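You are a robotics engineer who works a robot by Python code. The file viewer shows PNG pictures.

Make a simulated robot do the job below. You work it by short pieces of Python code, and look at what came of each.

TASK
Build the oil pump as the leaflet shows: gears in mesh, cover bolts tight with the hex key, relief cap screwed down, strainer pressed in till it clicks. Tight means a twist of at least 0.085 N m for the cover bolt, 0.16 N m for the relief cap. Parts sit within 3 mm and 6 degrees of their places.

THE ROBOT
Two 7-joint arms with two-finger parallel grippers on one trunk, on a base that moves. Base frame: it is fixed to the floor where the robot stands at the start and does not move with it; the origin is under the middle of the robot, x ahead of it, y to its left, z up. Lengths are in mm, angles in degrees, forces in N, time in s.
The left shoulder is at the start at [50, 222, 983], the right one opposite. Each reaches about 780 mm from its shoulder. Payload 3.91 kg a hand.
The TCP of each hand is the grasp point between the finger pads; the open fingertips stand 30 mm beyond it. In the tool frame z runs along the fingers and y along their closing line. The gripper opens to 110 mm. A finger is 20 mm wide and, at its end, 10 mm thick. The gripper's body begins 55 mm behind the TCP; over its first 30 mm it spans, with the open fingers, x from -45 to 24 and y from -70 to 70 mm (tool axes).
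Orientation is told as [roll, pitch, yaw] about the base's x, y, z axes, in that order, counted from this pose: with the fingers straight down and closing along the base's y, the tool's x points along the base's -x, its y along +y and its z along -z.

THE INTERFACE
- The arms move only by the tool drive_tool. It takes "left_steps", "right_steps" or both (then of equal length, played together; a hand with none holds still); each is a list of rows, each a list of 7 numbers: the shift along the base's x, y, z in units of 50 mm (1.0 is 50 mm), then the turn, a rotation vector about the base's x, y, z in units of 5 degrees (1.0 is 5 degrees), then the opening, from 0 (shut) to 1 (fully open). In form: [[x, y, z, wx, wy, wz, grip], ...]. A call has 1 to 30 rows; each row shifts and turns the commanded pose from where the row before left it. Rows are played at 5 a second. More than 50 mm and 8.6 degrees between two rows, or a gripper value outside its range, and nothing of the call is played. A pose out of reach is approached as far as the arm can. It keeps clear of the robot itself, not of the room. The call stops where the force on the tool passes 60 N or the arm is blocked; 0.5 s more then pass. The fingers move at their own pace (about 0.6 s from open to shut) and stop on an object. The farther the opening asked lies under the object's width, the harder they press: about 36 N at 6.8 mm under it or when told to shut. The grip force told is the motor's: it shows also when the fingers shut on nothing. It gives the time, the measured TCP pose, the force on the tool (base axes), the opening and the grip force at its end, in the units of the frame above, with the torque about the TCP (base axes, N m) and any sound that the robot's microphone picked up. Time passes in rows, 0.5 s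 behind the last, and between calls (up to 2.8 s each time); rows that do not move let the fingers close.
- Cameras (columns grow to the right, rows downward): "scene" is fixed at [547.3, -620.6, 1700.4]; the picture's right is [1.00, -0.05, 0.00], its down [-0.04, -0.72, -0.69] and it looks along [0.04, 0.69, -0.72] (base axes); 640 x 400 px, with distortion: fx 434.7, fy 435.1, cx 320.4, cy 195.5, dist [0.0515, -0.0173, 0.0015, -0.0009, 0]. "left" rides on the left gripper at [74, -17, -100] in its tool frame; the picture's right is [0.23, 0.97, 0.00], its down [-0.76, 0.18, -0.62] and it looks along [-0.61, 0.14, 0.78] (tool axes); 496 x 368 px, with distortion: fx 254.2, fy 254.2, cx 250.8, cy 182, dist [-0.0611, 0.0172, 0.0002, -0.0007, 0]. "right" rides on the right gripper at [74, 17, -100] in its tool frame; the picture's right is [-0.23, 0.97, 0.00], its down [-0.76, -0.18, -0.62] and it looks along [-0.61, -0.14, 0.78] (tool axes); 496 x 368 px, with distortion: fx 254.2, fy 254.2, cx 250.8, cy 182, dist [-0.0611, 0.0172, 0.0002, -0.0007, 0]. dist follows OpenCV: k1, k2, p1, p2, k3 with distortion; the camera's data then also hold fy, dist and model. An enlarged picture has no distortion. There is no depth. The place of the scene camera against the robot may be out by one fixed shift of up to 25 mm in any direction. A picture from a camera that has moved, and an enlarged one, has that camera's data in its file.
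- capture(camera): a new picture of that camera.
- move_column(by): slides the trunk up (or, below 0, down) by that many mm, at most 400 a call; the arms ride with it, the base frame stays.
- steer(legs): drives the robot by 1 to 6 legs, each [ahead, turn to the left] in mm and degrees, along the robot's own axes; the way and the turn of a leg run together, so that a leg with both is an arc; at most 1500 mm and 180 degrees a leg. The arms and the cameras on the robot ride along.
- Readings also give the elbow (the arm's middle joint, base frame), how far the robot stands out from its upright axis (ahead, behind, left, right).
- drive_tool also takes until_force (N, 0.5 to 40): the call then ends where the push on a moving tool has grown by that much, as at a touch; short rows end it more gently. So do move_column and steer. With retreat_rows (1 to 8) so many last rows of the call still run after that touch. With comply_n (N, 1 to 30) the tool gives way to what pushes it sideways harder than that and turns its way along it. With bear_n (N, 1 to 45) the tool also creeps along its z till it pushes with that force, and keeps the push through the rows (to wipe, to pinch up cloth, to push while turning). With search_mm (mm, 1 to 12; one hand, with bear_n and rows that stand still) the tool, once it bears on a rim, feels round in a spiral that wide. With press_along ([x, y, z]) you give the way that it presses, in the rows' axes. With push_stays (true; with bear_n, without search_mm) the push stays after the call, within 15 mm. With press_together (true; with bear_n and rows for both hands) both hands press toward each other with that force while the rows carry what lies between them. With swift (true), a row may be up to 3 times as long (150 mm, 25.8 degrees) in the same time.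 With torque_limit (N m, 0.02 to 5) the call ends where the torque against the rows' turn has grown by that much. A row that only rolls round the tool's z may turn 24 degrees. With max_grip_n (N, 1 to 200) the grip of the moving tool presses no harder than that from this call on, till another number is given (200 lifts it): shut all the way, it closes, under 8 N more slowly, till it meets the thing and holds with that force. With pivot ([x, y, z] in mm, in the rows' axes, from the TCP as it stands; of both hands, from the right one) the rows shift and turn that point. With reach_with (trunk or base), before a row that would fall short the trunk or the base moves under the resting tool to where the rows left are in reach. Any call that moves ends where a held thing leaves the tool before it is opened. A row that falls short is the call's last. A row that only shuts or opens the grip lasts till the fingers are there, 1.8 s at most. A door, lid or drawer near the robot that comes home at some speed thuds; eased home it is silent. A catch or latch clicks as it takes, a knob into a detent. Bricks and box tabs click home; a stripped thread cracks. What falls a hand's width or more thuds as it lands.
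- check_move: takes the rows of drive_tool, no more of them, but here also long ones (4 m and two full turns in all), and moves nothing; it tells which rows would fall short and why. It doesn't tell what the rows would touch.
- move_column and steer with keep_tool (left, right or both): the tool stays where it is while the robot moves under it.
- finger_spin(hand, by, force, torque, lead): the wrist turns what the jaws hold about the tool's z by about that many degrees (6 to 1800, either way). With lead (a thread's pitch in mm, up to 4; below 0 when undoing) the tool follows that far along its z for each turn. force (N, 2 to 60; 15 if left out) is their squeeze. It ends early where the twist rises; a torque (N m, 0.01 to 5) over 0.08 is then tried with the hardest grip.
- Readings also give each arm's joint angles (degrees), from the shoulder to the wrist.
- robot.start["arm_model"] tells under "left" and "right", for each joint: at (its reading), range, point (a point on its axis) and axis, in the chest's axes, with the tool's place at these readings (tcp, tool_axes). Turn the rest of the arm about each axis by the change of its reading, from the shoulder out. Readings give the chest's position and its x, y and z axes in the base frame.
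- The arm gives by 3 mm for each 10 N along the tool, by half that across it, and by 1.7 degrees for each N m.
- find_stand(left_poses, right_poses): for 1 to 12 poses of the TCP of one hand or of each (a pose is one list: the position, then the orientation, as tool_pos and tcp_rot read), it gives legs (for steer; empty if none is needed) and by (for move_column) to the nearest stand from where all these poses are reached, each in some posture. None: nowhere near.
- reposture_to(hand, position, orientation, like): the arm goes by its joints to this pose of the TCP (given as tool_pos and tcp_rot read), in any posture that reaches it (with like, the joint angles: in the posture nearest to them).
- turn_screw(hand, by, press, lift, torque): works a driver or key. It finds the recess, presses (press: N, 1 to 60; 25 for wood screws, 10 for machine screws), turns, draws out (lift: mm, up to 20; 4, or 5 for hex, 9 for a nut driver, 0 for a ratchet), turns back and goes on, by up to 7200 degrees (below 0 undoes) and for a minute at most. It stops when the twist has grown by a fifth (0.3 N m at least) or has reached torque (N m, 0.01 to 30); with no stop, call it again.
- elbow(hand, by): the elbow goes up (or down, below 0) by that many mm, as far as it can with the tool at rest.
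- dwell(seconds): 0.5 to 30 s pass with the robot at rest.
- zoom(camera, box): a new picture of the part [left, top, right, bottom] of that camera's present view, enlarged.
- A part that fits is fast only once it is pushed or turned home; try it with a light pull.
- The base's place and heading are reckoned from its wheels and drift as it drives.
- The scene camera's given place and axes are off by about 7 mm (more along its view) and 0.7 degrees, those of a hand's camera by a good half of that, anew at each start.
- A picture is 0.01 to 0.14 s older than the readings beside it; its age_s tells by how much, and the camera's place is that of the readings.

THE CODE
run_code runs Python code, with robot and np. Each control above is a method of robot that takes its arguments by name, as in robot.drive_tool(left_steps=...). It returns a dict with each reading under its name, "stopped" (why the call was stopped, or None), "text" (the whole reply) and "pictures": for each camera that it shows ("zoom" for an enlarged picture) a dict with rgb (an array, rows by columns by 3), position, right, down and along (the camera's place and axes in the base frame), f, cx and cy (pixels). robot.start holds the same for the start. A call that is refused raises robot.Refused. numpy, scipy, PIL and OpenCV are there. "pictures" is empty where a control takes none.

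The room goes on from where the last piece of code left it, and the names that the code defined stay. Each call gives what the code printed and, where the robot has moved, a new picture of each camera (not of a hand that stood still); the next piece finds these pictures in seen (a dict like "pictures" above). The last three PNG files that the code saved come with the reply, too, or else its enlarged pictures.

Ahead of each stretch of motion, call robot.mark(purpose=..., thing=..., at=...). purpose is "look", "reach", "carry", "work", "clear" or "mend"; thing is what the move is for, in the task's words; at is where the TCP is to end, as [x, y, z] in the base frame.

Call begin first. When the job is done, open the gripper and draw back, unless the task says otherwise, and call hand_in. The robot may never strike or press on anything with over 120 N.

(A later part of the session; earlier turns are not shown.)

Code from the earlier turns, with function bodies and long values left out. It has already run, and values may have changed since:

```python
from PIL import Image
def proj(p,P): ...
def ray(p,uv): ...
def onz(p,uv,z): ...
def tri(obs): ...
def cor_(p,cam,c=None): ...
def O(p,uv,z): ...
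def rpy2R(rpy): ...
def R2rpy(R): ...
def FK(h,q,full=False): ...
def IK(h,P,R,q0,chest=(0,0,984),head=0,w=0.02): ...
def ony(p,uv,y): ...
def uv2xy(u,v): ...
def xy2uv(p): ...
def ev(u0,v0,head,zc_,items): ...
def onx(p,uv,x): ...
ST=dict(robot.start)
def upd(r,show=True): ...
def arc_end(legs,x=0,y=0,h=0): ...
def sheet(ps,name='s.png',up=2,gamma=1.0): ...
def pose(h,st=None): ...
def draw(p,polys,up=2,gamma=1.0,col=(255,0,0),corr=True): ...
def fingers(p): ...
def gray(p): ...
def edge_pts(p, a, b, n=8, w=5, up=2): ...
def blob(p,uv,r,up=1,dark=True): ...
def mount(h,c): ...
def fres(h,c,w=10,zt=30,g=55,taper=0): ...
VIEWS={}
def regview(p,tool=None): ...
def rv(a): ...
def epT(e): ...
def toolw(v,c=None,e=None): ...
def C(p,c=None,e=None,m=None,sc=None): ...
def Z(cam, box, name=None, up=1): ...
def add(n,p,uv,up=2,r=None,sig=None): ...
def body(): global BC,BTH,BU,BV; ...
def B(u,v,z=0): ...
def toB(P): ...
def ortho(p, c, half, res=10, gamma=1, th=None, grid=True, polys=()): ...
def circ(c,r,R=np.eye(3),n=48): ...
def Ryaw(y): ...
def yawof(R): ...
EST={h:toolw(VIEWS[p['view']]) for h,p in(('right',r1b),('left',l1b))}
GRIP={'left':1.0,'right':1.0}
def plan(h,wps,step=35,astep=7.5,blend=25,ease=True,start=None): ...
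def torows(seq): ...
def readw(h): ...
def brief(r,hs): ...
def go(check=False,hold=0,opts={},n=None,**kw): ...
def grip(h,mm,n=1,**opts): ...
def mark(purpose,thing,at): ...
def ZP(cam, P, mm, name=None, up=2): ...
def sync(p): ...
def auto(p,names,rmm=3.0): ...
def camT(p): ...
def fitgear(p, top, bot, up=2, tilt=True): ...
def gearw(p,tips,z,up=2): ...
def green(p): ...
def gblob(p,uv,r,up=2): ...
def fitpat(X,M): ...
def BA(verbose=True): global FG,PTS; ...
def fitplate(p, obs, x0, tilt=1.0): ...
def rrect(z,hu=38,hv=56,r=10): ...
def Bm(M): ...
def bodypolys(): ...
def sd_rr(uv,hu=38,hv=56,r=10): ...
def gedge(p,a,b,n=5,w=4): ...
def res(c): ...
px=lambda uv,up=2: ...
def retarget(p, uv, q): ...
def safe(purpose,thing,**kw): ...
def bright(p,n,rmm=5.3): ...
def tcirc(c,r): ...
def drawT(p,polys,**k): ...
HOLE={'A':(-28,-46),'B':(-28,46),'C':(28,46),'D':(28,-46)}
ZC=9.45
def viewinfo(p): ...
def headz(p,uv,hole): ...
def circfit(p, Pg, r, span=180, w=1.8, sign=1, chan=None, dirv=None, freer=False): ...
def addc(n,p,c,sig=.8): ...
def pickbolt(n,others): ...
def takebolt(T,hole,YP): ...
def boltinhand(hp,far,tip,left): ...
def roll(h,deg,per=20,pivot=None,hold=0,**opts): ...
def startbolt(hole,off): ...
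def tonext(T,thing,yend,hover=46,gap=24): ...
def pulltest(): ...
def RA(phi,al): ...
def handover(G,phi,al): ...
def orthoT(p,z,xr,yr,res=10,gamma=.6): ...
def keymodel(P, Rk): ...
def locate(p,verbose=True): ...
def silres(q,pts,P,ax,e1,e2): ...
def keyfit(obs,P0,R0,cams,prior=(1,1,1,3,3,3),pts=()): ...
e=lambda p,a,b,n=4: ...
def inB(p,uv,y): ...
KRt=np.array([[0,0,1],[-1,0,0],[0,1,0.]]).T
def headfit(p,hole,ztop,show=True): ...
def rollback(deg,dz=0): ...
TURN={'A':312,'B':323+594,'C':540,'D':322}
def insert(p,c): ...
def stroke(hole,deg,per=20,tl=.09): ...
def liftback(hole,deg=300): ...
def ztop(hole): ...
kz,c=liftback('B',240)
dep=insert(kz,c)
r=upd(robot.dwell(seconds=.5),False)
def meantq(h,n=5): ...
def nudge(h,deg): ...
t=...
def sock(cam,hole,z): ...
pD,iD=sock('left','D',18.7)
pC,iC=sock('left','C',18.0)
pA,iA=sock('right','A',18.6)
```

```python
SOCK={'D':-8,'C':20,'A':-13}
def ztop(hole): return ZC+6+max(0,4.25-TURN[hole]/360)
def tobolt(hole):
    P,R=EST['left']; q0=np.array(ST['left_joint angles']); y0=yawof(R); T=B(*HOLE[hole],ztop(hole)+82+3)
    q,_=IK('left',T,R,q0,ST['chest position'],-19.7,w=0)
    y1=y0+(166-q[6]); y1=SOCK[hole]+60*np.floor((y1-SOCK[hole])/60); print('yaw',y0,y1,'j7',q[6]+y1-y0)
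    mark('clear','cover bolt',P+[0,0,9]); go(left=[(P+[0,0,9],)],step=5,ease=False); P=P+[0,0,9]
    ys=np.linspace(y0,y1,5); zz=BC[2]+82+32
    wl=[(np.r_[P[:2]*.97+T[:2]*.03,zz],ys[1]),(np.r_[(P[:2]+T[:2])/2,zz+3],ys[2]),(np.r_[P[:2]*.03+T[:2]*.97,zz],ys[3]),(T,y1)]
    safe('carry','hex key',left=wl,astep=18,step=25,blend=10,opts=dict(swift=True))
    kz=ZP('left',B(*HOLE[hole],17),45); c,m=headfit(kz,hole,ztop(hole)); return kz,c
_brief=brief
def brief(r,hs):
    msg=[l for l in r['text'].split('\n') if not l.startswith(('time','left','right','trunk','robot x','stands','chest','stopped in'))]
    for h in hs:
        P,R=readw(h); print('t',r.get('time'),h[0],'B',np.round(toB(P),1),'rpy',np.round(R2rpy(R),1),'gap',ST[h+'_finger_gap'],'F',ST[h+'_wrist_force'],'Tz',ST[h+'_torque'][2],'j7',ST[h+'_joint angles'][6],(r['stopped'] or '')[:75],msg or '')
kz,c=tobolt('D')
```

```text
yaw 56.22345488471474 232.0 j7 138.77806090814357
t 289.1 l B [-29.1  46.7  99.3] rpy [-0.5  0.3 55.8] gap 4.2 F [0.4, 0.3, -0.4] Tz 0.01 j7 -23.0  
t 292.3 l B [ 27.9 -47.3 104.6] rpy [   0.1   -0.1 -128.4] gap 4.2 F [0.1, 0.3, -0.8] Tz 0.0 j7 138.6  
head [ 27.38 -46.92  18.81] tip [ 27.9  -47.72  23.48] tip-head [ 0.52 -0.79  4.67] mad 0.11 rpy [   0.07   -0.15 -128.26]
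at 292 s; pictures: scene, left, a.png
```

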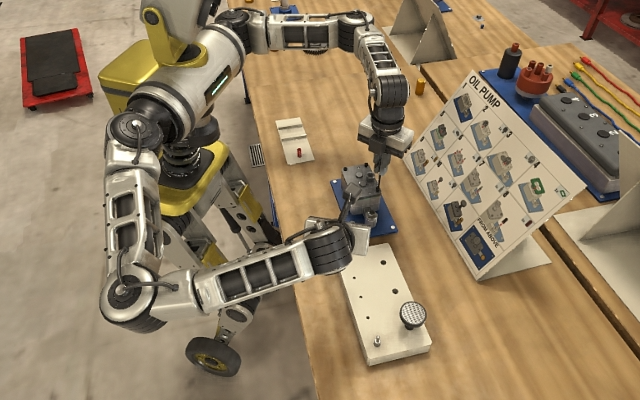

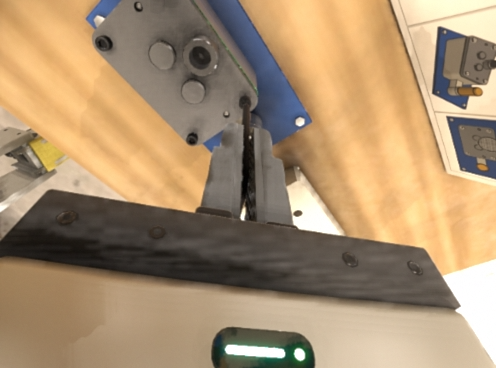

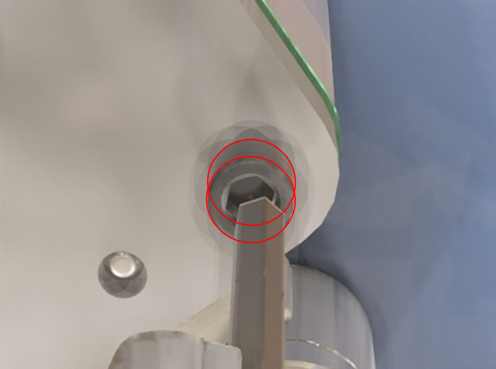

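```python
def drive_bolt(hole,kz,c,slow_from=1470):
    for i in range(7):
        dep=insert(kz,c); assert dep>1.8
        mark('work','cover bolt',EST['left'][0])
        room=ST['left_joint angles'][6]+163; fast=min(room,slow_from-TURN[hole]); r=None
        if fast>15: r=stroke(hole,fast,per=20,tl=.1); room-=fast
        if r and r['stopped']: print('early stop'); return False
        while room>15:
            d=min(room,174); r=stroke(hole,d,per=6,tl=.125); room-=d
            if r['stopped']:
                nudge('left',2); t=meantq('left',2); return True
        need=1700-TURN[hole]; kz,c=liftback(hole,min(300,max(120,60*np.ceil(need/60))))
drive_bolt('D',kz,c)
kz=ZP('left',B(28,-46,17),45,'a.png',1)
```

```text
t 294.1 l B [ 28.6 -45.6  96.3] rpy [   0.1   -0.2 -128.4] gap 4.2 F [0.9, 0.2, 0.8] Tz 0.0 j7 138.8 stopped in row 5 (left hand): the force on the tool changed by as much as w 
  est reset left
depth in socket 3.63
t 297.7 l B [ 27.4 -46.2  94.8] rpy [ -0.3  -0.  -70. ] gap 4.2 F [-0.6, 0.9, 5.8] Tz -0.01 j7 -163.1  
turned 302 total 624
t 298.5 l B [ 28.5 -46.9 101.6] rpy [ -0.3  -0.  -70. ] gap 4.2 F [0.6, -0.3, -1.3] Tz 0.05 j7 -163.1  
t 301.8 l B [ 28.  -46.   99.5] rpy [   0.3   -0.2 -130. ] gap 4.2 F [-0.3, 0.1, -0.7] Tz -0.01 j7 137.3  
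head [ 27.54 -46.44  17.97] tip [ 27.65 -46.28  18.52] tip-head [0.1  0.16 0.56] mad 0.084 rpy [   0.3    -0.09 -129.98]
t 302.7 l B [ 25.9 -46.6  95.2] rpy [   0.3    0.  -130.2] gap 4.2 F [1.6, -0.2, 3.1] Tz 0.01 j7 137.2  
depth in socket 3.74
t 306.4 l B [ 26.3 -44.8  95.3] rpy [  0.1  -0.2 -70.1] gap 4.2 F [-0.4, 2.4, 6.0] Tz -0.02 j7 -163.0  
turned 300 total 924
t 307.3 l B [ 28.  -45.4 101.4] rpy [  0.   -0.2 -70.1] gap 4.2 F [-0.1, -0.6, -1.0] Tz -0.01 j7 -162.9  
t 310.8 l B [ 28.  -45.3 101. ] rpy [  -0.3   -0.3 -130.4] gap 4.2 F [-0.2, -0.5, 0.4] Tz 0.0 j7 136.7  
head [ 27.97 -46.07  17.13] tip [ 27.44 -46.23  19.3 ] tip-head [-0.53 -0.15  2.17] mad 0.158 rpy [  -0.07   -0.22 -130.16]
t 312.4 l B [ 28.1 -45.5  95.4] rpy [  -0.3   -0.2 -130.5] gap 4.2 F [0.0, 0.4, 1.3] Tz 0.03 j7 136.5 stopped in row 4 (left hand): the force on the tool changed by as much as w 
  est reset left
depth in socket 3.43
t 315.9 l B [ 27.1 -46.   94.3] rpy [ -0.2   0.1 -69.7] gap 4.2 F [0.8, 0.1, 5.3] Tz 0.0 j7 -162.8  
turned 299 total 1223
t 316.7 l B [ 27.4 -45.5  99.7] rpy [ -0.1   0.1 -69.9] gap 4.2 F [-0.1, 1.0, 0.5] Tz 0.01 j7 -162.9  
t 320.1 l B [ 27.9 -47.   99.2] rpy [  -0.1    0.  -129.8] gap 4.2 F [0.0, -0.6, 0.0] Tz 0.0 j7 137.2  
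head [ 27.54 -46.45  16.3 ] tip [ 27.86 -46.77  18.96] tip-head [ 0.31 -0.32  2.66] mad 0.169 rpy [  -0.14    0.05 -129.66]
t 321.6 l B [ 27.7 -46.9  93.5] rpy [   0.     0.1 -130. ] gap 4.2 F [0.3, -1.1, 0.5] Tz 0.01 j7 137.1 stopped in row 4 (left hand): the force on the tool changed by as much as w 
  est reset left
depth in socket 3.04
t 324.7 l B [ 28.1 -45.8  94.1] rpy [ -0.   -0.2 -16.8] gap 4.2 F [-0.9, 0.6, 5.4] Tz 0.01 j7 -109.5  
turned 247 total 1470
t 326.9 l B [ 27.9 -45.2  94. ] rpy [  0.3  -0.4 -70.2] gap 4.2 F [-1.8, -1.3, 5.3] Tz 0.04 j7 -162.7  
turned 53 total 1523
t 327.7 l B [ 27.2 -43.2  97.4] rpy [  0.1  -0.2 -70. ] gap 4.2 F [-0.2, 0.1, 0.6] Tz 0.0 j7 -162.5  
  est reset left
t 330.1 l B [ 27.4 -44.9  97.4] rpy [  0.3   0.2 110. ] gap 4.2 F [-0.7, 0.3, 0.1] Tz 0.03 j7 17.1  
head [ 26.77 -45.01  15.47] tip [ 26.53 -45.08  17.05] tip-head [-0.25 -0.07  1.58] mad 0.064 rpy [  0.34   0.19 110.19]
t 331.8 l B [ 28.8 -45.6  92.9] rpy [  0.2   0.1 109.9] gap 4.2 F [-0.1, 0.8, 1.0] Tz 0.03 j7 16.9 stopped in row 4 (left hand): the force on the tool changed by as much as w 
  est reset left
depth in socket 2.92
t 338.0 l B [ 28.8 -45.4  92.5] rpy [ -0.3  -0.3 -63.8] gap 4.2 F [0.7, -0.3, 6.9] Tz -0.02 j7 -156.8  
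turned 174 total 1697
t 338.8 l B [ 28.2 -44.4  96. ] rpy [ -0.3  -0.1 -63.7] gap 4.2 F [-0.2, 0.1, -0.2] Tz -0.02 j7 -156.8  
  est reset left
t 340.6 l B [ 28.8 -45.1  96.7] rpy [-0.1  0.3 56.1] gap 4.2 F [0.9, 0.1, 0.4] Tz 0.02 j7 -36.8  
head [ 28.15 -45.6   15.45] tip [ 28.49 -45.15  15.96] tip-head [0.34 0.45 0.51] mad 0.107 rpy [ 0.04  0.26 56.26]
t 341.9 l B [ 28.5 -45.6  92.9] rpy [-0.2  0.1 56.1] gap 4.2 F [0.9, 0.2, 1.0] Tz 0.02 j7 -36.9 stopped in row 3 (left hand): the force on the tool changed by as much as w 
  est reset left
depth in socket 3.29
t 346.8 l B [ 28.5 -44.6  91.7] rpy [  0.2  -0.5 -70. ] gap 4.2 F [-1.1, -0.5, 7.0] Tz 0.08 j7 -162.6  
turned 126 total 1823
t 347.3 l B [ 28.8 -44.7  91.8] rpy [  0.   -0.4 -70. ] gap 4.2 F [-0.7, -1.9, -8.9] Tz 0.04 j7 -162.7  
  est reset left
t 349.2 l B [ 27.2 -45.4  97.2] rpy [ 0.3  0.3 50. ] gap 4.2 F [0.0, -0.3, 0.2] Tz 0.01 j7 -43.1  
  est reset left
head [ 27.57 -45.53  15.45] tip [ 27.58 -45.87  15.73] tip-head [ 0.01 -0.34  0.28] mad 0.086 rpy [ 0.36  0.3  50.18]
t 350.4 l B [ 28.8 -46.3  95. ] rpy [ 0.4  0.2 49.9] gap 4.2 F [0.3, 0.7, 0.8] Tz 0.01 j7 -43.3 stopped in row 3 (left hand): the force on the tool changed by as much as w 
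  est reset left
depth in socket 1.92
t 353.5 l B [ 27.5 -45.5  93.7] rpy [ -0.4   0.1 -18.1] gap 4.2 F [-0.4, 0.3, -0.4] Tz -0.01 j7 -111.2 stopped in row 13 (left hand): the torque grew by the amount asked; the com 
turned 68 total 1890
torque [0.01, 0.04, 0.02] mean 0.023 j7 -113.2
at 355 s; pictures: scene, left, a.png
```

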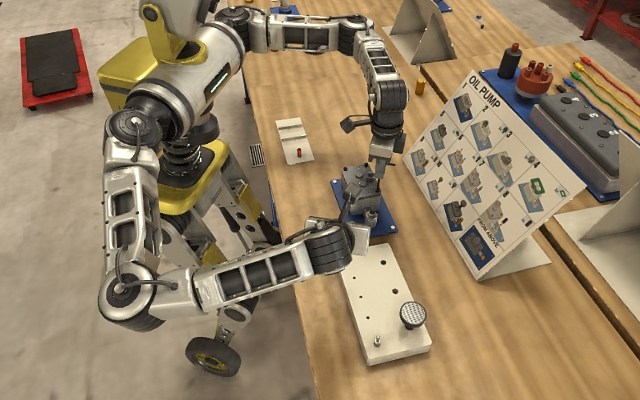

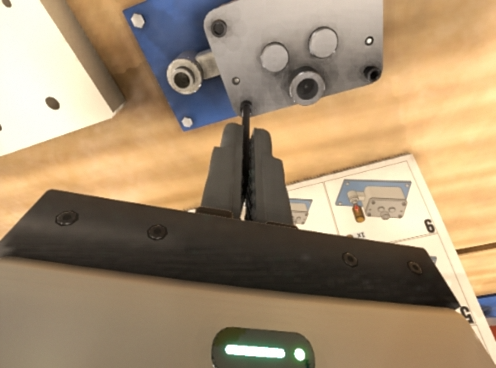

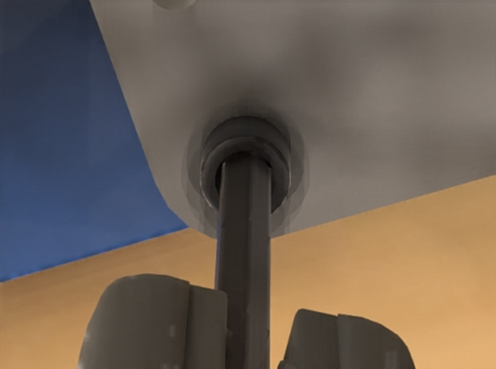

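```python
def finish(hole,step=3,maxn=8):
    for i in range(maxn):
        nudge('left',step); TURN[hole]+=step; t1=ST['left_torque'][2]
        print('nudge',i,'Tz',t1,'F',ST['left_wrist_force'],'j7',ST['left_joint angles'][6])
        if t1>=.11:
            r=upd(robot.dwell(seconds=.5),False); t2=ST['left_torque'][2]; print('   again',t2)
            if (t1+t2)/2>=.115: return True
    return False
print(finish('D'))
ks=ZP('scene',B(0,-46,14),60); im0=draw(ks,[],up=4,gamma=.6); uv=(proj(C(ks),B(28,-46,13))[0]*4).astype(int)
Image.fromarray(im0[uv[1]-130:uv[1]+130,uv[0]-150:uv[0]+150]).resize((600,520),Image.BICUBIC).save('a.png')
```

```text
nudge 0 Tz 0.16 F [-0.4, -0.5, 0.2] j7 -116.1
   again 0.17
True
at 356 s; pictures: scene, left, a.png
```

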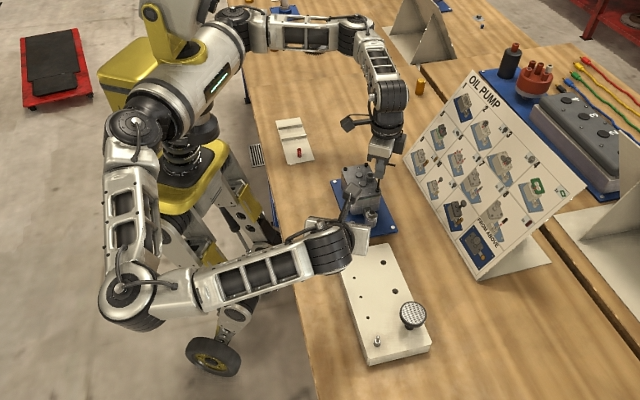

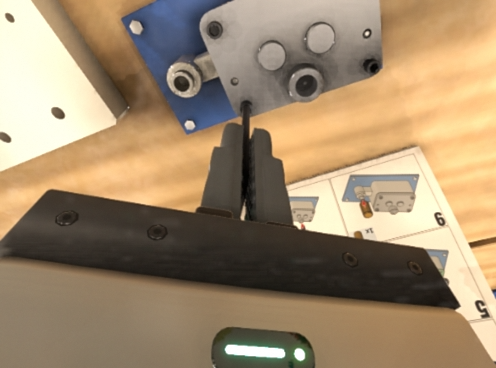

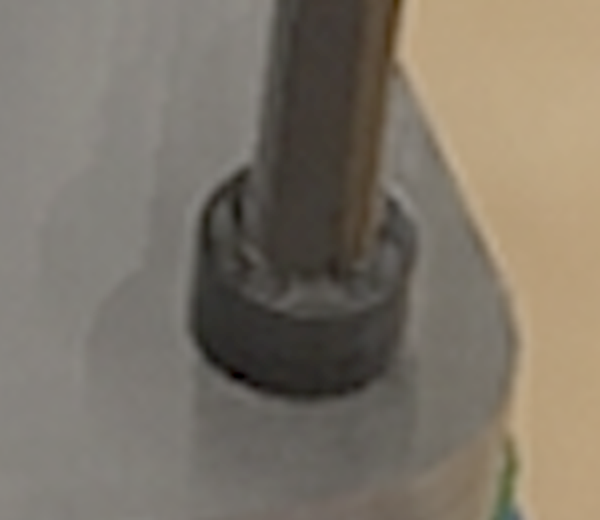

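```python
def unseat(dz=9.5,back=0):
    P,R=EST['left']; z0=readw('left')[0][2]
    go(left=[(P+[0,0,dz*.2],rv([0,0,back])@R),(P+[0,0,dz],)],step=5,ease=False,blend=0)
    up=readw('left')[0][2]-z0; print('rose',round(up,1)); assert up>4.5 and ST['left_wrist_force'][2]>-2.5
    EST['left']=(readw('left')[0]+[0,0,.5],EST['left'][1])
def liftback(hole,deg=300):
    unseat(9.5,1.5); rollback(deg-1.5,0)
    kz=ZP('left',B(*HOLE[hole],17),45); c,m=headfit(kz,hole,ztop(hole)); assert m<.22 and np.linalg.norm((c-B(*HOLE[hole]))[:2])<2.2
    return kz,c
def tobolt(hole):
    mark('clear','cover bolt',EST['left'][0]+[0,0,9]); unseat(9,3)
    P,R=EST['left']; q0=np.array(ST['left_joint angles']); y0=yawof(R); T=B(*HOLE[hole],ztop(hole)+82+3)
    q,_=IK('left',T,R,q0,ST['chest position'],-19.7,w=0)
    y1=y0+(166-q[6]); y1=SOCK[hole]+60*np.floor((y1-SOCK[hole])/60); print('yaw',y0,y1,'j7',q[6]+y1-y0)
    ys=np.linspace(y0,y1,5); zz=BC[2]+82+36
    wl=[(np.r_[P[:2]*.99+T[:2]*.01,zz],ys[1]),(np.r_[(P[:2]+T[:2])/2,zz+2],ys[2]),(np.r_[P[:2]*.01+T[:2]*.99,zz],ys[3]),(T,y1)]
    safe('carry','hex key',left=wl,astep=18,step=25,blend=8,opts=dict(swift=True))
    kz=ZP('left',B(*HOLE[hole],17),45); c,m=headfit(kz,hole,ztop(hole)); return kz,c
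kz,c=tobolt('C')
Image.fromarray(draw(kz,[circ(c-[0,0,.6],4.95),circ(c-[0,0,5.7],5)]+keymodel(toolw(VIEWS[kz['view']])[0]+toolw(VIEWS[kz['view']])[1]@[-.1,0,-10],toolw(VIEWS[kz['view']])[1]@KRt)[-2:-1],up=2,gamma=.6)[200:600,300:700]).save('a.png')
```

```text
t 356.9 l B [ 27.5 -44.9 102.2] rpy [ -0.4   0.2 -20.3] gap 4.2 F [0.2, -0.2, -0.1] Tz 0.0 j7 -113.3  
rose 8.5
yaw -19.97654511528526 200.0 j7 108.57733253657504
t 360.0 l B [ 29.2  44.8 102.2] rpy [  -0.    -0.2 -160.3] gap 4.2 F [-0.5, -0.5, -1.1] Tz 0.05 j7 108.9  
head [27.94 45.55 18.2 ] tip [28.56 44.07 21.52] tip-head [ 0.62 -1.48  3.32] mad 0.224 rpy [  -0.02   -0.16 -160.25]
at 360 s; pictures: scene, left, a.png
```

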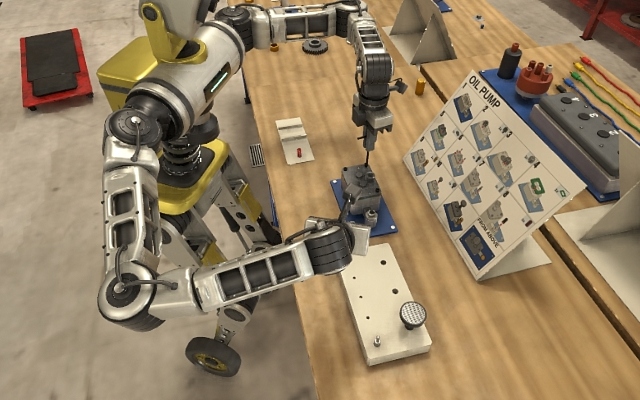

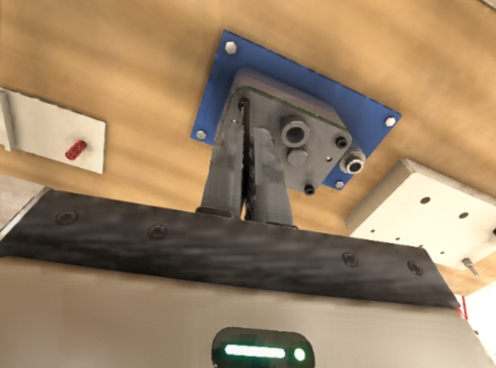

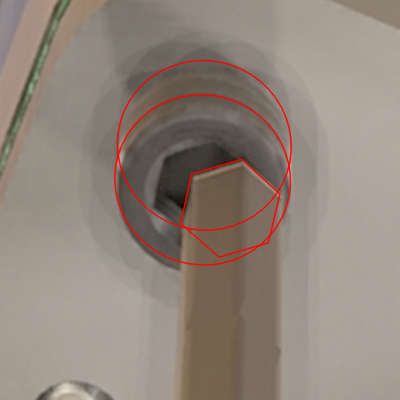

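```python
c=O(kz,px((503,393)),BC[2]+ztop('C')); print(toB(c))
def drive_bolt(hole,kz,c,slow_from=1470):
    for i in range(6):
        dep=insert(kz,c); assert dep>1.8
        mark('work','cover bolt',EST['left'][0])
        room=ST['left_joint angles'][6]+158; fast=min(room,slow_from-TURN[hole]); r=None
        if fast>15: r=stroke(hole,fast,per=20,tl=.11); room-=fast
        if r and r['stopped']: print('early stop'); return False
        while room>15:
            d=min(room,200); r=stroke(hole,d,per=7,tl=.12); room-=d
            if r['stopped']: return finish(hole,2.5,4)
        if ST['left_torque'][2]>.06: print('twist rising at the end of the stroke'); return False
        kz,c=liftback(hole,300)
print(drive_bolt('C',kz,c))
kz=ZP('left',B(28,46,17),45,'a.png',1)
```

```text
[27.53 45.32 18.2 ]
t 361.7 l B [28.1 45.2 95.5] rpy [  -0.1   -0.1 -160.6] gap 4.2 F [0.7, 0.1, -0.4] Tz 0.05 j7 108.9 stopped in row 5 (left hand): the force on the tool changed by as much as w 
  est reset left
depth in socket 3.38
t 365.0 l B [25.9 46.3 95.9] rpy [  0.1  -0.2 -67.2] gap 4.2 F [-1.7, 1.1, 4.2] Tz 0.02 j7 -157.3  
turned 266 total 806
t 365.8 l B [ 27.2  45.4 102.8] rpy [  0.2  -0.2 -65.7] gap 4.2 F [0.3, 0.2, -0.4] Tz -0.01 j7 -155.8  
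rose 6.9
t 369.1 l B [ 27.5  45.4 102.3] rpy [   0.2    0.2 -126.9] gap 4.2 F [0.2, -0.6, 1.0] Tz -0.04 j7 142.7  
head [27.75 45.86 17.46] tip [27.27 45.28 20.46] tip-head [-0.47 -0.57  3.  ] mad 0.205 rpy [   0.11    0.27 -126.93]
t 370.5 l B [28.  45.8 95.7] rpy [   0.1    0.1 -127.2] gap 4.2 F [-0.3, -0.3, -0.3] Tz -0.03 j7 142.3 stopped in row 4 (left hand): the force on the tool changed by as much as w 
  est reset left
depth in socket 3.6
t 374.2 l B [28.1 45.9 95. ] rpy [ -0.4   0.1 -67.5] gap 4.2 F [-2.2, -0.2, 4.9] Tz 0.01 j7 -158.3  
turned 301 total 1107
t 374.9 l B [ 29.9  45.8 101.7] rpy [ -0.    0.4 -65.9] gap 4.2 F [0.3, 0.5, -0.1] Tz 0.01 j7 -156.8  
rose 6.7
t 378.4 l B [ 27.4  46.6 100.7] rpy [   0.5    0.1 -127.4] gap 4.2 F [-0.4, 0.0, -0.4] Tz 0.0 j7 142.3  
head [27.1  45.55 16.63] tip [26.92 45.49 20.16] tip-head [-0.18 -0.06  3.53] mad 0.192 rpy [   0.38    0.03 -127.3 ]
t 380.1 l B [27.7 46.4 93.5] rpy [   0.3    0.1 -127.4] gap 4.2 F [-0.2, 0.5, -0.2] Tz -0.01 j7 142.0 stopped in row 5 (left hand): the force on the tool changed by as much as w 
  est reset left
depth in socket 3.67
t 383.6 l B [28.4 46.7 93.2] rpy [ -0.   -0.2 -67.4] gap 4.2 F [-2.2, 0.4, 3.6] Tz -0.02 j7 -158.0  
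turned 300 total 1407
t 384.3 l B [ 27.3  46.7 100.8] rpy [  0.5  -0.3 -66. ] gap 4.2 F [0.0, 0.0, -0.6] Tz 0.02 j7 -156.1  
rose 7.6
t 387.7 l B [ 28.3  46.  100.7] rpy [   0.4    0.  -127.6] gap 4.2 F [1.0, 0.8, -0.7] Tz 0.01 j7 141.7  
head [27.52 45.67 15.79] tip [28.38 44.73 19.57] tip-head [ 0.86 -0.94  3.78] mad 0.14 rpy [   0.54    0.05 -127.52]
t 389.1 l B [27.9 46.8 95.1] rpy [   0.5    0.  -127.8] gap 4.2 F [0.6, -0.6, 0.2] Tz 0.01 j7 141.7 stopped in row 5 (left hand): the force on the tool changed by as much as w 
  est reset left
depth in socket 1.82
t 390.4 l B [27.4 46.9 93. ] rpy [  0.3   0.6 168.7] gap 4.2 F [-1.8, -0.3, 6.4] Tz 0.01 j7 78.2  
turned 63 total 1470
t 396.6 l B [27.2 47.3 93.5] rpy [ -0.4  -0.8 -31.2] gap 4.2 F [0.1, 0.7, 6.9] Tz 0.01 j7 -121.3  
turned 200 total 1670
t 398.4 l B [27.3 47.6 93.4] rpy [  0.3  -1.  -67.5] gap 4.2 F [-0.9, 0.0, 5.0] Tz 0.01 j7 -157.7  
turned 36 total 1706
t 399.1 l B [26.6 46.  99.7] rpy [  0.2  -1.1 -65.9] gap 4.2 F [0.2, -0.3, 0.3] Tz 0.03 j7 -156.1  
  est reset left
rose 6.3
t 402.5 l B [27.6 44.8 98.2] rpy [   0.     0.3 -127.3] gap 4.2 F [0.1, -1.1, 0.4] Tz -0.04 j7 141.9  
head [27.99 45.98 15.45] tip [28.2  45.03 17.74] tip-head [ 0.21 -0.94  2.29] mad 0.136 rpy [  -0.02    0.27 -127.29]
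t 403.6 l B [28.1 45.8 92.6] rpy [   0.     0.3 -127.4] gap 4.2 F [0.6, 0.0, 2.2] Tz 0.02 j7 141.7  
depth in socket 3.31
t 408.2 l B [28.  45.6 92.3] rpy [ -0.3  -0.2 102.9] gap 4.2 F [-0.5, -0.6, -0.1] Tz 0.02 j7 12.5 stopped in row 20 (left hand): the torque grew by the amount asked; the com 
turned 129 total 1835
nudge 0 Tz 0.14 F [0.6, 0.4, -0.4] j7 10.2
   again 0.11
True
at 409 s; pictures: scene, left, a.png
```

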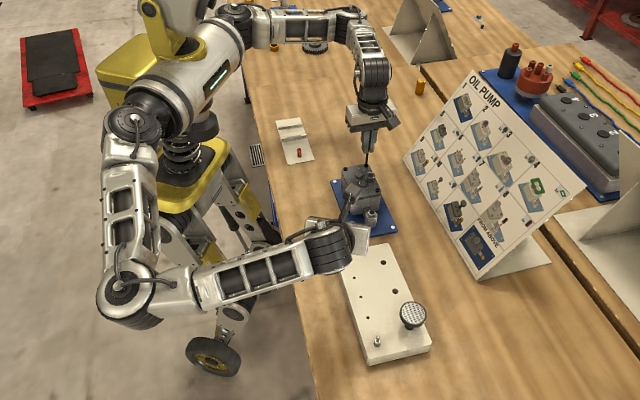

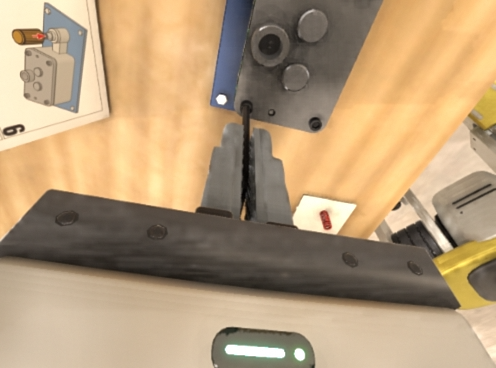

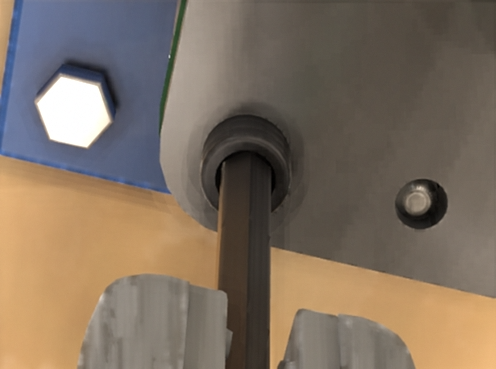

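```python
def ztop(hole): return ZC+6+max(0,(1800-TURN[hole])/1800*4.2)
kz,c=tobolt('A')
Image.fromarray(draw(kz,[circ(c-[0,0,.6],4.95),circ(c-[0,0,5.7],5)],up=2,gamma=.6)[200:600,300:700]).save('a.png')
```

```text
t 410.0 l B [ 28.   46.4 101.1] rpy [ -0.5  -0.2 103.5] gap 4.2 F [-0.5, 0.4, 0.1] Tz -0.02 j7 13.2  
rose 8.8
yaw 103.62345488471475 227.0 j7 144.23222785860338
t 412.2 l B [-28.8 -47.2 103.6] rpy [   0.     0.  -133.3] gap 4.2 F [-0.3, 0.5, 0.2] Tz -0.01 j7 144.1  
head [-28.31 -46.4   18.92] tip [-29.01 -47.96  22.39] tip-head [-0.7  -1.56  3.47] mad 0.126 rpy [   0.11   -0.16 -133.14]
at 412 s; pictures: scene, left, a.png
```

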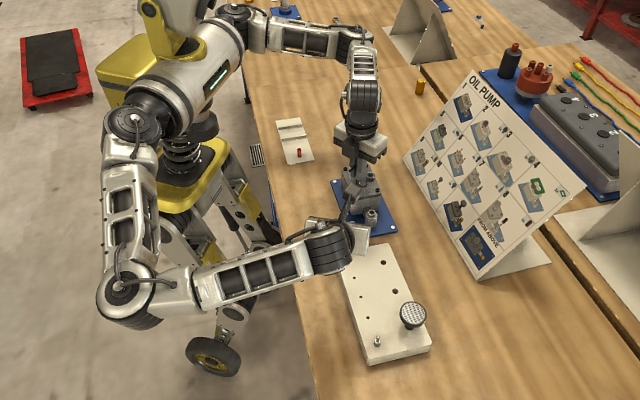

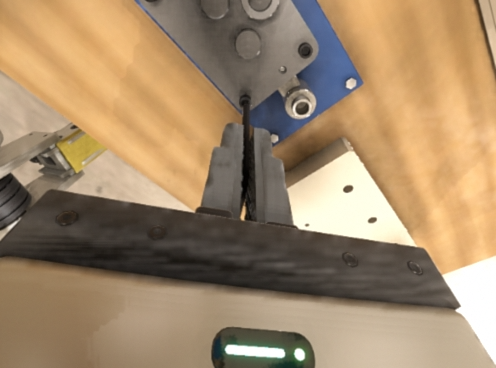

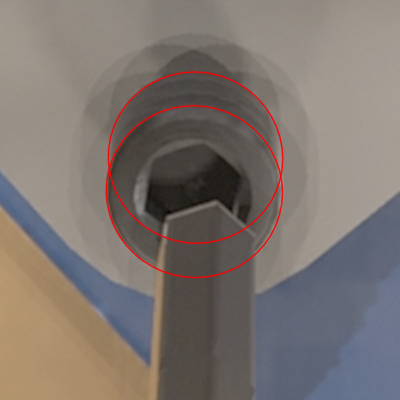

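```python
def drive_bolt(hole,kz,c,slow_from=1620):
    for i in range(7):
        dep=insert(kz,c); assert dep>1.6
        mark('work','cover bolt',EST['left'][0])
        room=ST['left_joint angles'][6]+166; fast=min(room,slow_from-TURN[hole]); r=None
        if fast>15: r=stroke(hole,fast,per=20,tl=.11); room-=fast
        if r and r['stopped']: print('early stop'); return False
        while room>15:
            d=min(room,210); r=stroke(hole,d,per=7,tl=.12); room-=d
            if r['stopped']: return finish(hole,2.5,3) if ST['left_joint angles'][6]>-163 else False
        if ST['left_torque'][2]>.06: print('twist rising at the end of the stroke'); return False
        kz,c=liftback(hole,300)
print(drive_bolt('A',kz,c))
kz=ZP('left',B(-28,-46,17),45,'a.png',1)
```

```text
t 414.0 l B [-27.8 -44.8  96.5] rpy [   0.    -0.1 -133.4] gap 4.2 F [-0.2, 0.1, 0.2] Tz -0.01 j7 144.0 stopped in row 5 (left hand): the force on the tool changed by as much as w 
  est reset left
depth in socket 3.63
t 417.8 l B [-28.8 -46.2  95.4] rpy [  0.   -0.4 -83. ] gap 4.2 F [-0.3, -1.0, 5.4] Tz 0.02 j7 -165.1  
turned 309 total 621
t 418.6 l B [-28.9 -44.6 102.8] rpy [  0.1   0.  -81.7] gap 4.2 F [-1.0, 0.2, 0.2] Tz -0.02 j7 -163.7  
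rose 7.4
t 421.9 l B [-28.3 -45.5 102.9] rpy [  -0.1    0.5 -143. ] gap 4.2 F [-0.3, 0.5, -0.6] Tz 0.01 j7 134.7  
head [-29.04 -46.03  18.2 ] tip [-28.06 -45.36  21.84] tip-head [0.98 0.67 3.64] mad 0.174 rpy [  -0.11    0.49 -142.9 ]
t 423.7 l B [-29.4 -46.9  95.8] rpy [  -0.1    0.5 -143.1] gap 4.2 F [-0.3, 0.8, 0.9] Tz 0.04 j7 134.7 stopped in row 5 (left hand): the force on the tool changed by as much as w 
  est reset left
depth in socket 3.46
t 427.3 l B [-29.1 -46.7  95.1] rpy [  0.3   0.  -83.7] gap 4.2 F [-0.8, 1.0, 6.4] Tz 0.0 j7 -165.6  
turned 300 total 921
t 428.0 l B [-29.  -45.8 101.9] rpy [  0.5  -0.1 -82.3] gap 4.2 F [0.3, 0.0, -0.5] Tz -0.02 j7 -164.1  
rose 6.8
t 431.6 l B [-28.9 -46.9 102.3] rpy [   0.1    0.3 -143.9] gap 4.2 F [0.8, 0.9, -0.5] Tz 0.02 j7 133.9  
head [-28.82 -46.05  17.5 ] tip [-28.46 -46.76  21.06] tip-head [ 0.35 -0.71  3.56] mad 0.211 rpy [   0.07    0.18 -143.91]
t 432.9 l B [-27.8 -44.6  95.9] rpy [   0.1    0.4 -143.9] gap 4.2 F [0.7, 0.6, 2.7] Tz 0.03 j7 134.0  
depth in socket 2.84
t 436.5 l B [-29.5 -46.   94.2] rpy [  0.5  -0.2 -83.7] gap 4.2 F [0.0, 0.6, 4.4] Tz 0.03 j7 -165.3  
turned 299 total 1221
t 437.2 l B [-29.3 -44.6 101.2] rpy [  0.5  -0.3 -82.2] gap 4.2 F [0.6, 0.2, -0.5] Tz 0.02 j7 -163.8  
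rose 7.0
t 440.7 l B [-26.3 -45.7 101.6] rpy [  -0.1   -0.1 -143.8] gap 4.2 F [0.3, -0.6, -0.4] Tz 0.0 j7 133.7  
head [-28.1  -46.22  16.8 ] tip [-27.15 -46.42  20.31] tip-head [ 0.96 -0.19  3.5 ] mad 0.147 rpy [  -0.15   -0.17 -143.61]
t 441.9 l B [-28.3 -46.1  95. ] rpy [  -0.1   -0.1 -143.9] gap 4.2 F [0.2, 0.3, 3.5] Tz -0.03 j7 133.8  
depth in socket 3.1
t 445.5 l B [-28.1 -45.6  92.5] rpy [ -0.    0.2 -83.7] gap 4.2 F [0.7, 0.3, 5.3] Tz -0.05 j7 -165.8  
turned 300 total 1520
t 446.3 l B [-28.4 -46.5 101.7] rpy [ -0.1   0.3 -82.3] gap 4.2 F [0.0, 0.0, -0.1] Tz -0.02 j7 -164.3  
rose 9.2
t 449.7 l B [-28.9 -45.6  99.2] rpy [  -0.1   -0.2 -143.8] gap 4.2 F [-0.1, 0.3, -0.4] Tz 0.02 j7 133.9  
head [-28.54 -45.97  16.1 ] tip [-29.32 -45.7   18.8 ] tip-head [-0.78  0.27  2.7 ] mad 0.115 rpy [  -0.18   -0.32 -143.59]
t 450.9 l B [-28.9 -44.8  93. ] rpy [   0.1   -0.4 -143.9] gap 4.2 F [-0.3, -1.2, 2.0] Tz 0.02 j7 133.6  
depth in socket 3.5
t 452.3 l B [-29.3 -44.6  92.7] rpy [  0.    0.6 116.9] gap 4.2 F [-0.7, 0.1, 4.1] Tz 0.0 j7 34.8  
turned 99 total 1619
t 458.6 l B [-29.  -44.   93.3] rpy [  0.   -0.5 -83. ] gap 4.2 F [-1.1, -0.4, 5.7] Tz 0.04 j7 -165.0  
turned 200 total 1819
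t 459.4 l B [-26.8 -45.7  99. ] rpy [  0.4  -0.6 -81.8] gap 4.2 F [-0.3, 0.5, 0.4] Tz 0.01 j7 -163.6  
  est reset left
rose 5.7
t 462.9 l B [-27.8 -45.3 100.2] rpy [  -0.1    0.1 -143.2] gap 4.2 F [0.4, -0.2, 0.1] Tz -0.01 j7 134.5  
head [-28.92 -46.75  15.45] tip [-28.19 -47.04  18.34] tip-head [ 0.73 -0.3   2.89] mad 0.092 rpy [  -0.1     0.02 -143.03]
t 464.3 l B [-28.5 -45.1  94.5] rpy [  -0.1    0.1 -143.4] gap 4.2 F [0.5, 0.9, 0.3] Tz -0.01 j7 134.6 stopped in row 4 (left hand): the force on the tool changed by as much as w 
  est reset left
depth in socket 2.81
t 467.0 l B [-28.9 -45.8  92.2] rpy [ -0.1   0.2 150.3] gap 4.2 F [-0.2, -0.5, -0.1] Tz -0.01 j7 68.3 stopped in row 11 (left hand): the torque grew by the amount asked; the com 
turned 66 total 1885
nudge 0 Tz -0.01 F [0.1, -0.3, 1.0] j7 66.4
nudge 1 Tz -0.02 F [-0.1, -1.7, 0.0] j7 63.9
nudge 2 Tz 0.22 F [0.4, 0.3, 0.7] j7 61.4
   again 0.08
True
at 469 s; pictures: scene, left, a.png
```

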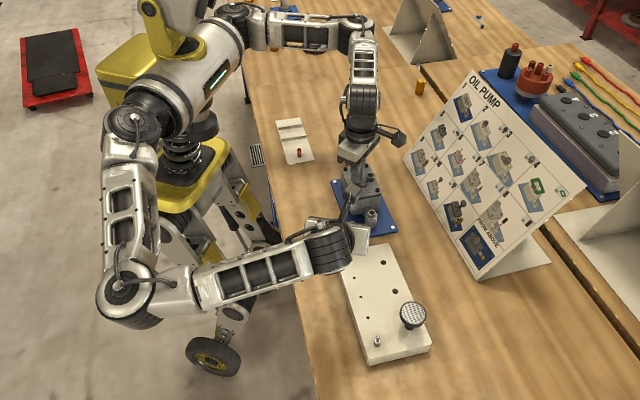

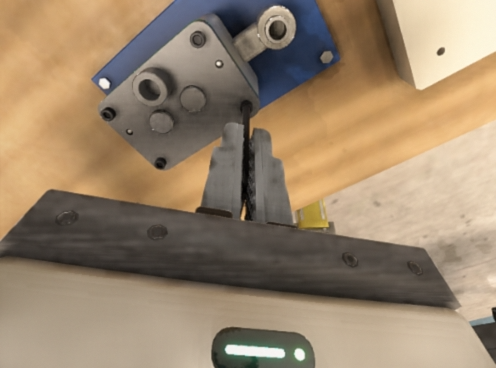

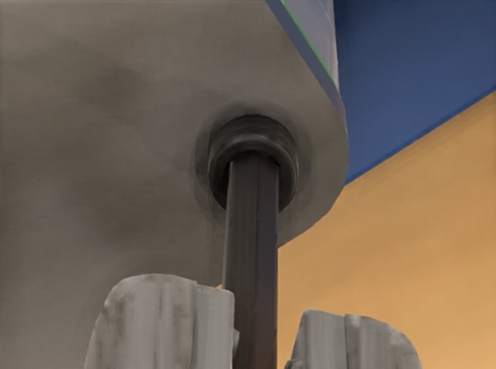

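```python
mark('clear','cover bolt',EST['left'][0]+[0,0,9]); unseat(9,3)
P,R=EST['left']
G=np.array([625,110,990.]); Ra=RA(-105,50); Pa=G-Ra[:,2]*27.2; Rb_=np.stack([Ra[:,1],-Ra[:,2],-Ra[:,0]],1); Pb=G+Ra[:,0]*62
PR=EST['right'][0]
safe('carry','hex key',left=[(P+[0,8,30],),(Pb,Rb_)],right=[(PR+(Pa-Ra[:,2]*70-PR)*.3,Ra,22),(Pa-Ra[:,2]*70,Ra,22),(Pa-Ra[:,2]*32,Ra,20)],blend=15,step=22,astep=6)
k11=Z('right',[150,0,410,195]); k12=ZP('left',G,110)
PB,RB=toolw(VIEWS[k12['view']]); KP=PB+RB@[-.1,0,-10]; KR=RB@KRt; PA,RA_=toolw(VIEWS[k11['view']]); g=ST['right_finger_gap']/2
sheet([draw(k11,keymodel(KP,KR),gamma=.8),draw(k12,keymodel(KP,KR)+[np.array([[10,s*g,0],[10,s*g,30],[-10,s*g,30],[-10,s*g,0]])@RA_.T+PA for s in(-1,1)],gamma=.8)],'a.png',1)
print('key grip point in right tool',RA_.T@(KP+KR[:,0]*72-PA))
```

```text
t 469.9 l B [-28.7 -46.7 101.4] rpy [ -0.2   0.3 146.1] gap 4.2 F [-0.4, 0.2, -0.5] Tz 0.01 j7 64.4  
rose 9.3
t 472.7 l B [-56.9  29.7 123.9] rpy [ 40.1   0.2 164.7] gap 4.2 F [0.2, 0.9, 0.5] Tz 0.0 j7 75.2  
t 472.7 r B [-92.7 -48.6 114.7] rpy [   0.2   49.9 -104.6] gap 20.6 F [-0.4, -0.5, -0.6] Tz 0.01 j7 -34.2  
key grip point in right tool [ 1.02 -0.1  58.79]
at 473 s; pictures: scene, right, left, a.png
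```

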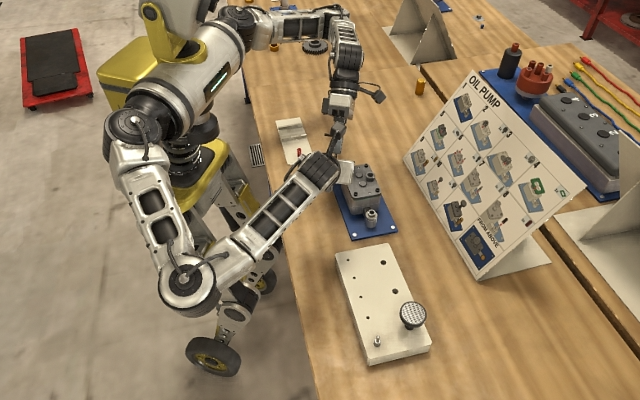

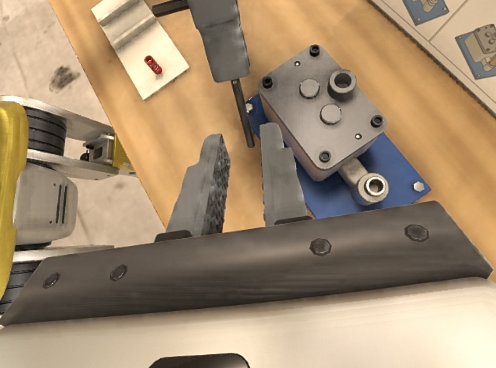

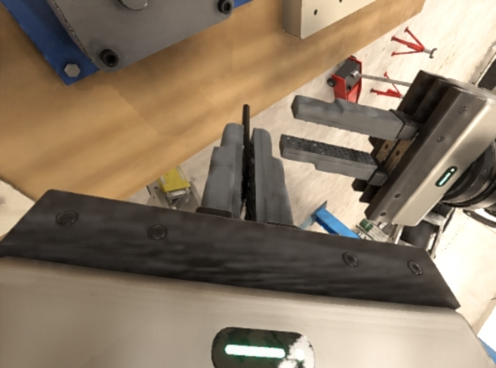

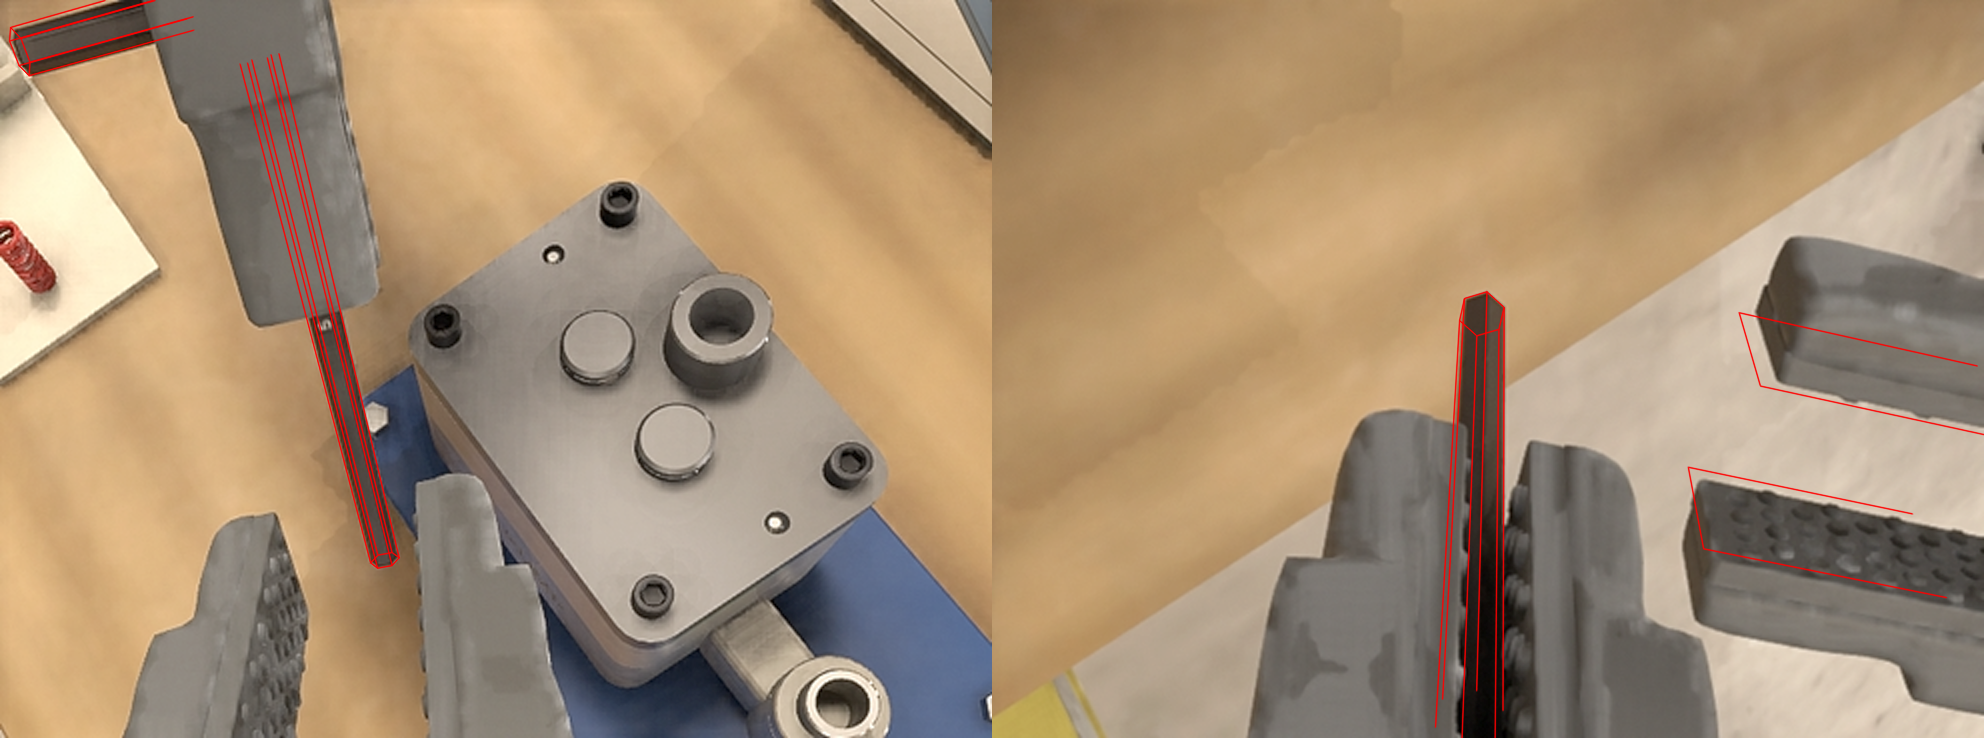

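```python
ps=Z('scene',[0,0,640,400],'s.png',2)
pl_=Z('left',[0,0,496,368],'l.png',2)
pr_=Z('right',[0,0,496,368],'r.png',2)
```

```text
at 473 s; pictures: s.png, l.png, r.png
```

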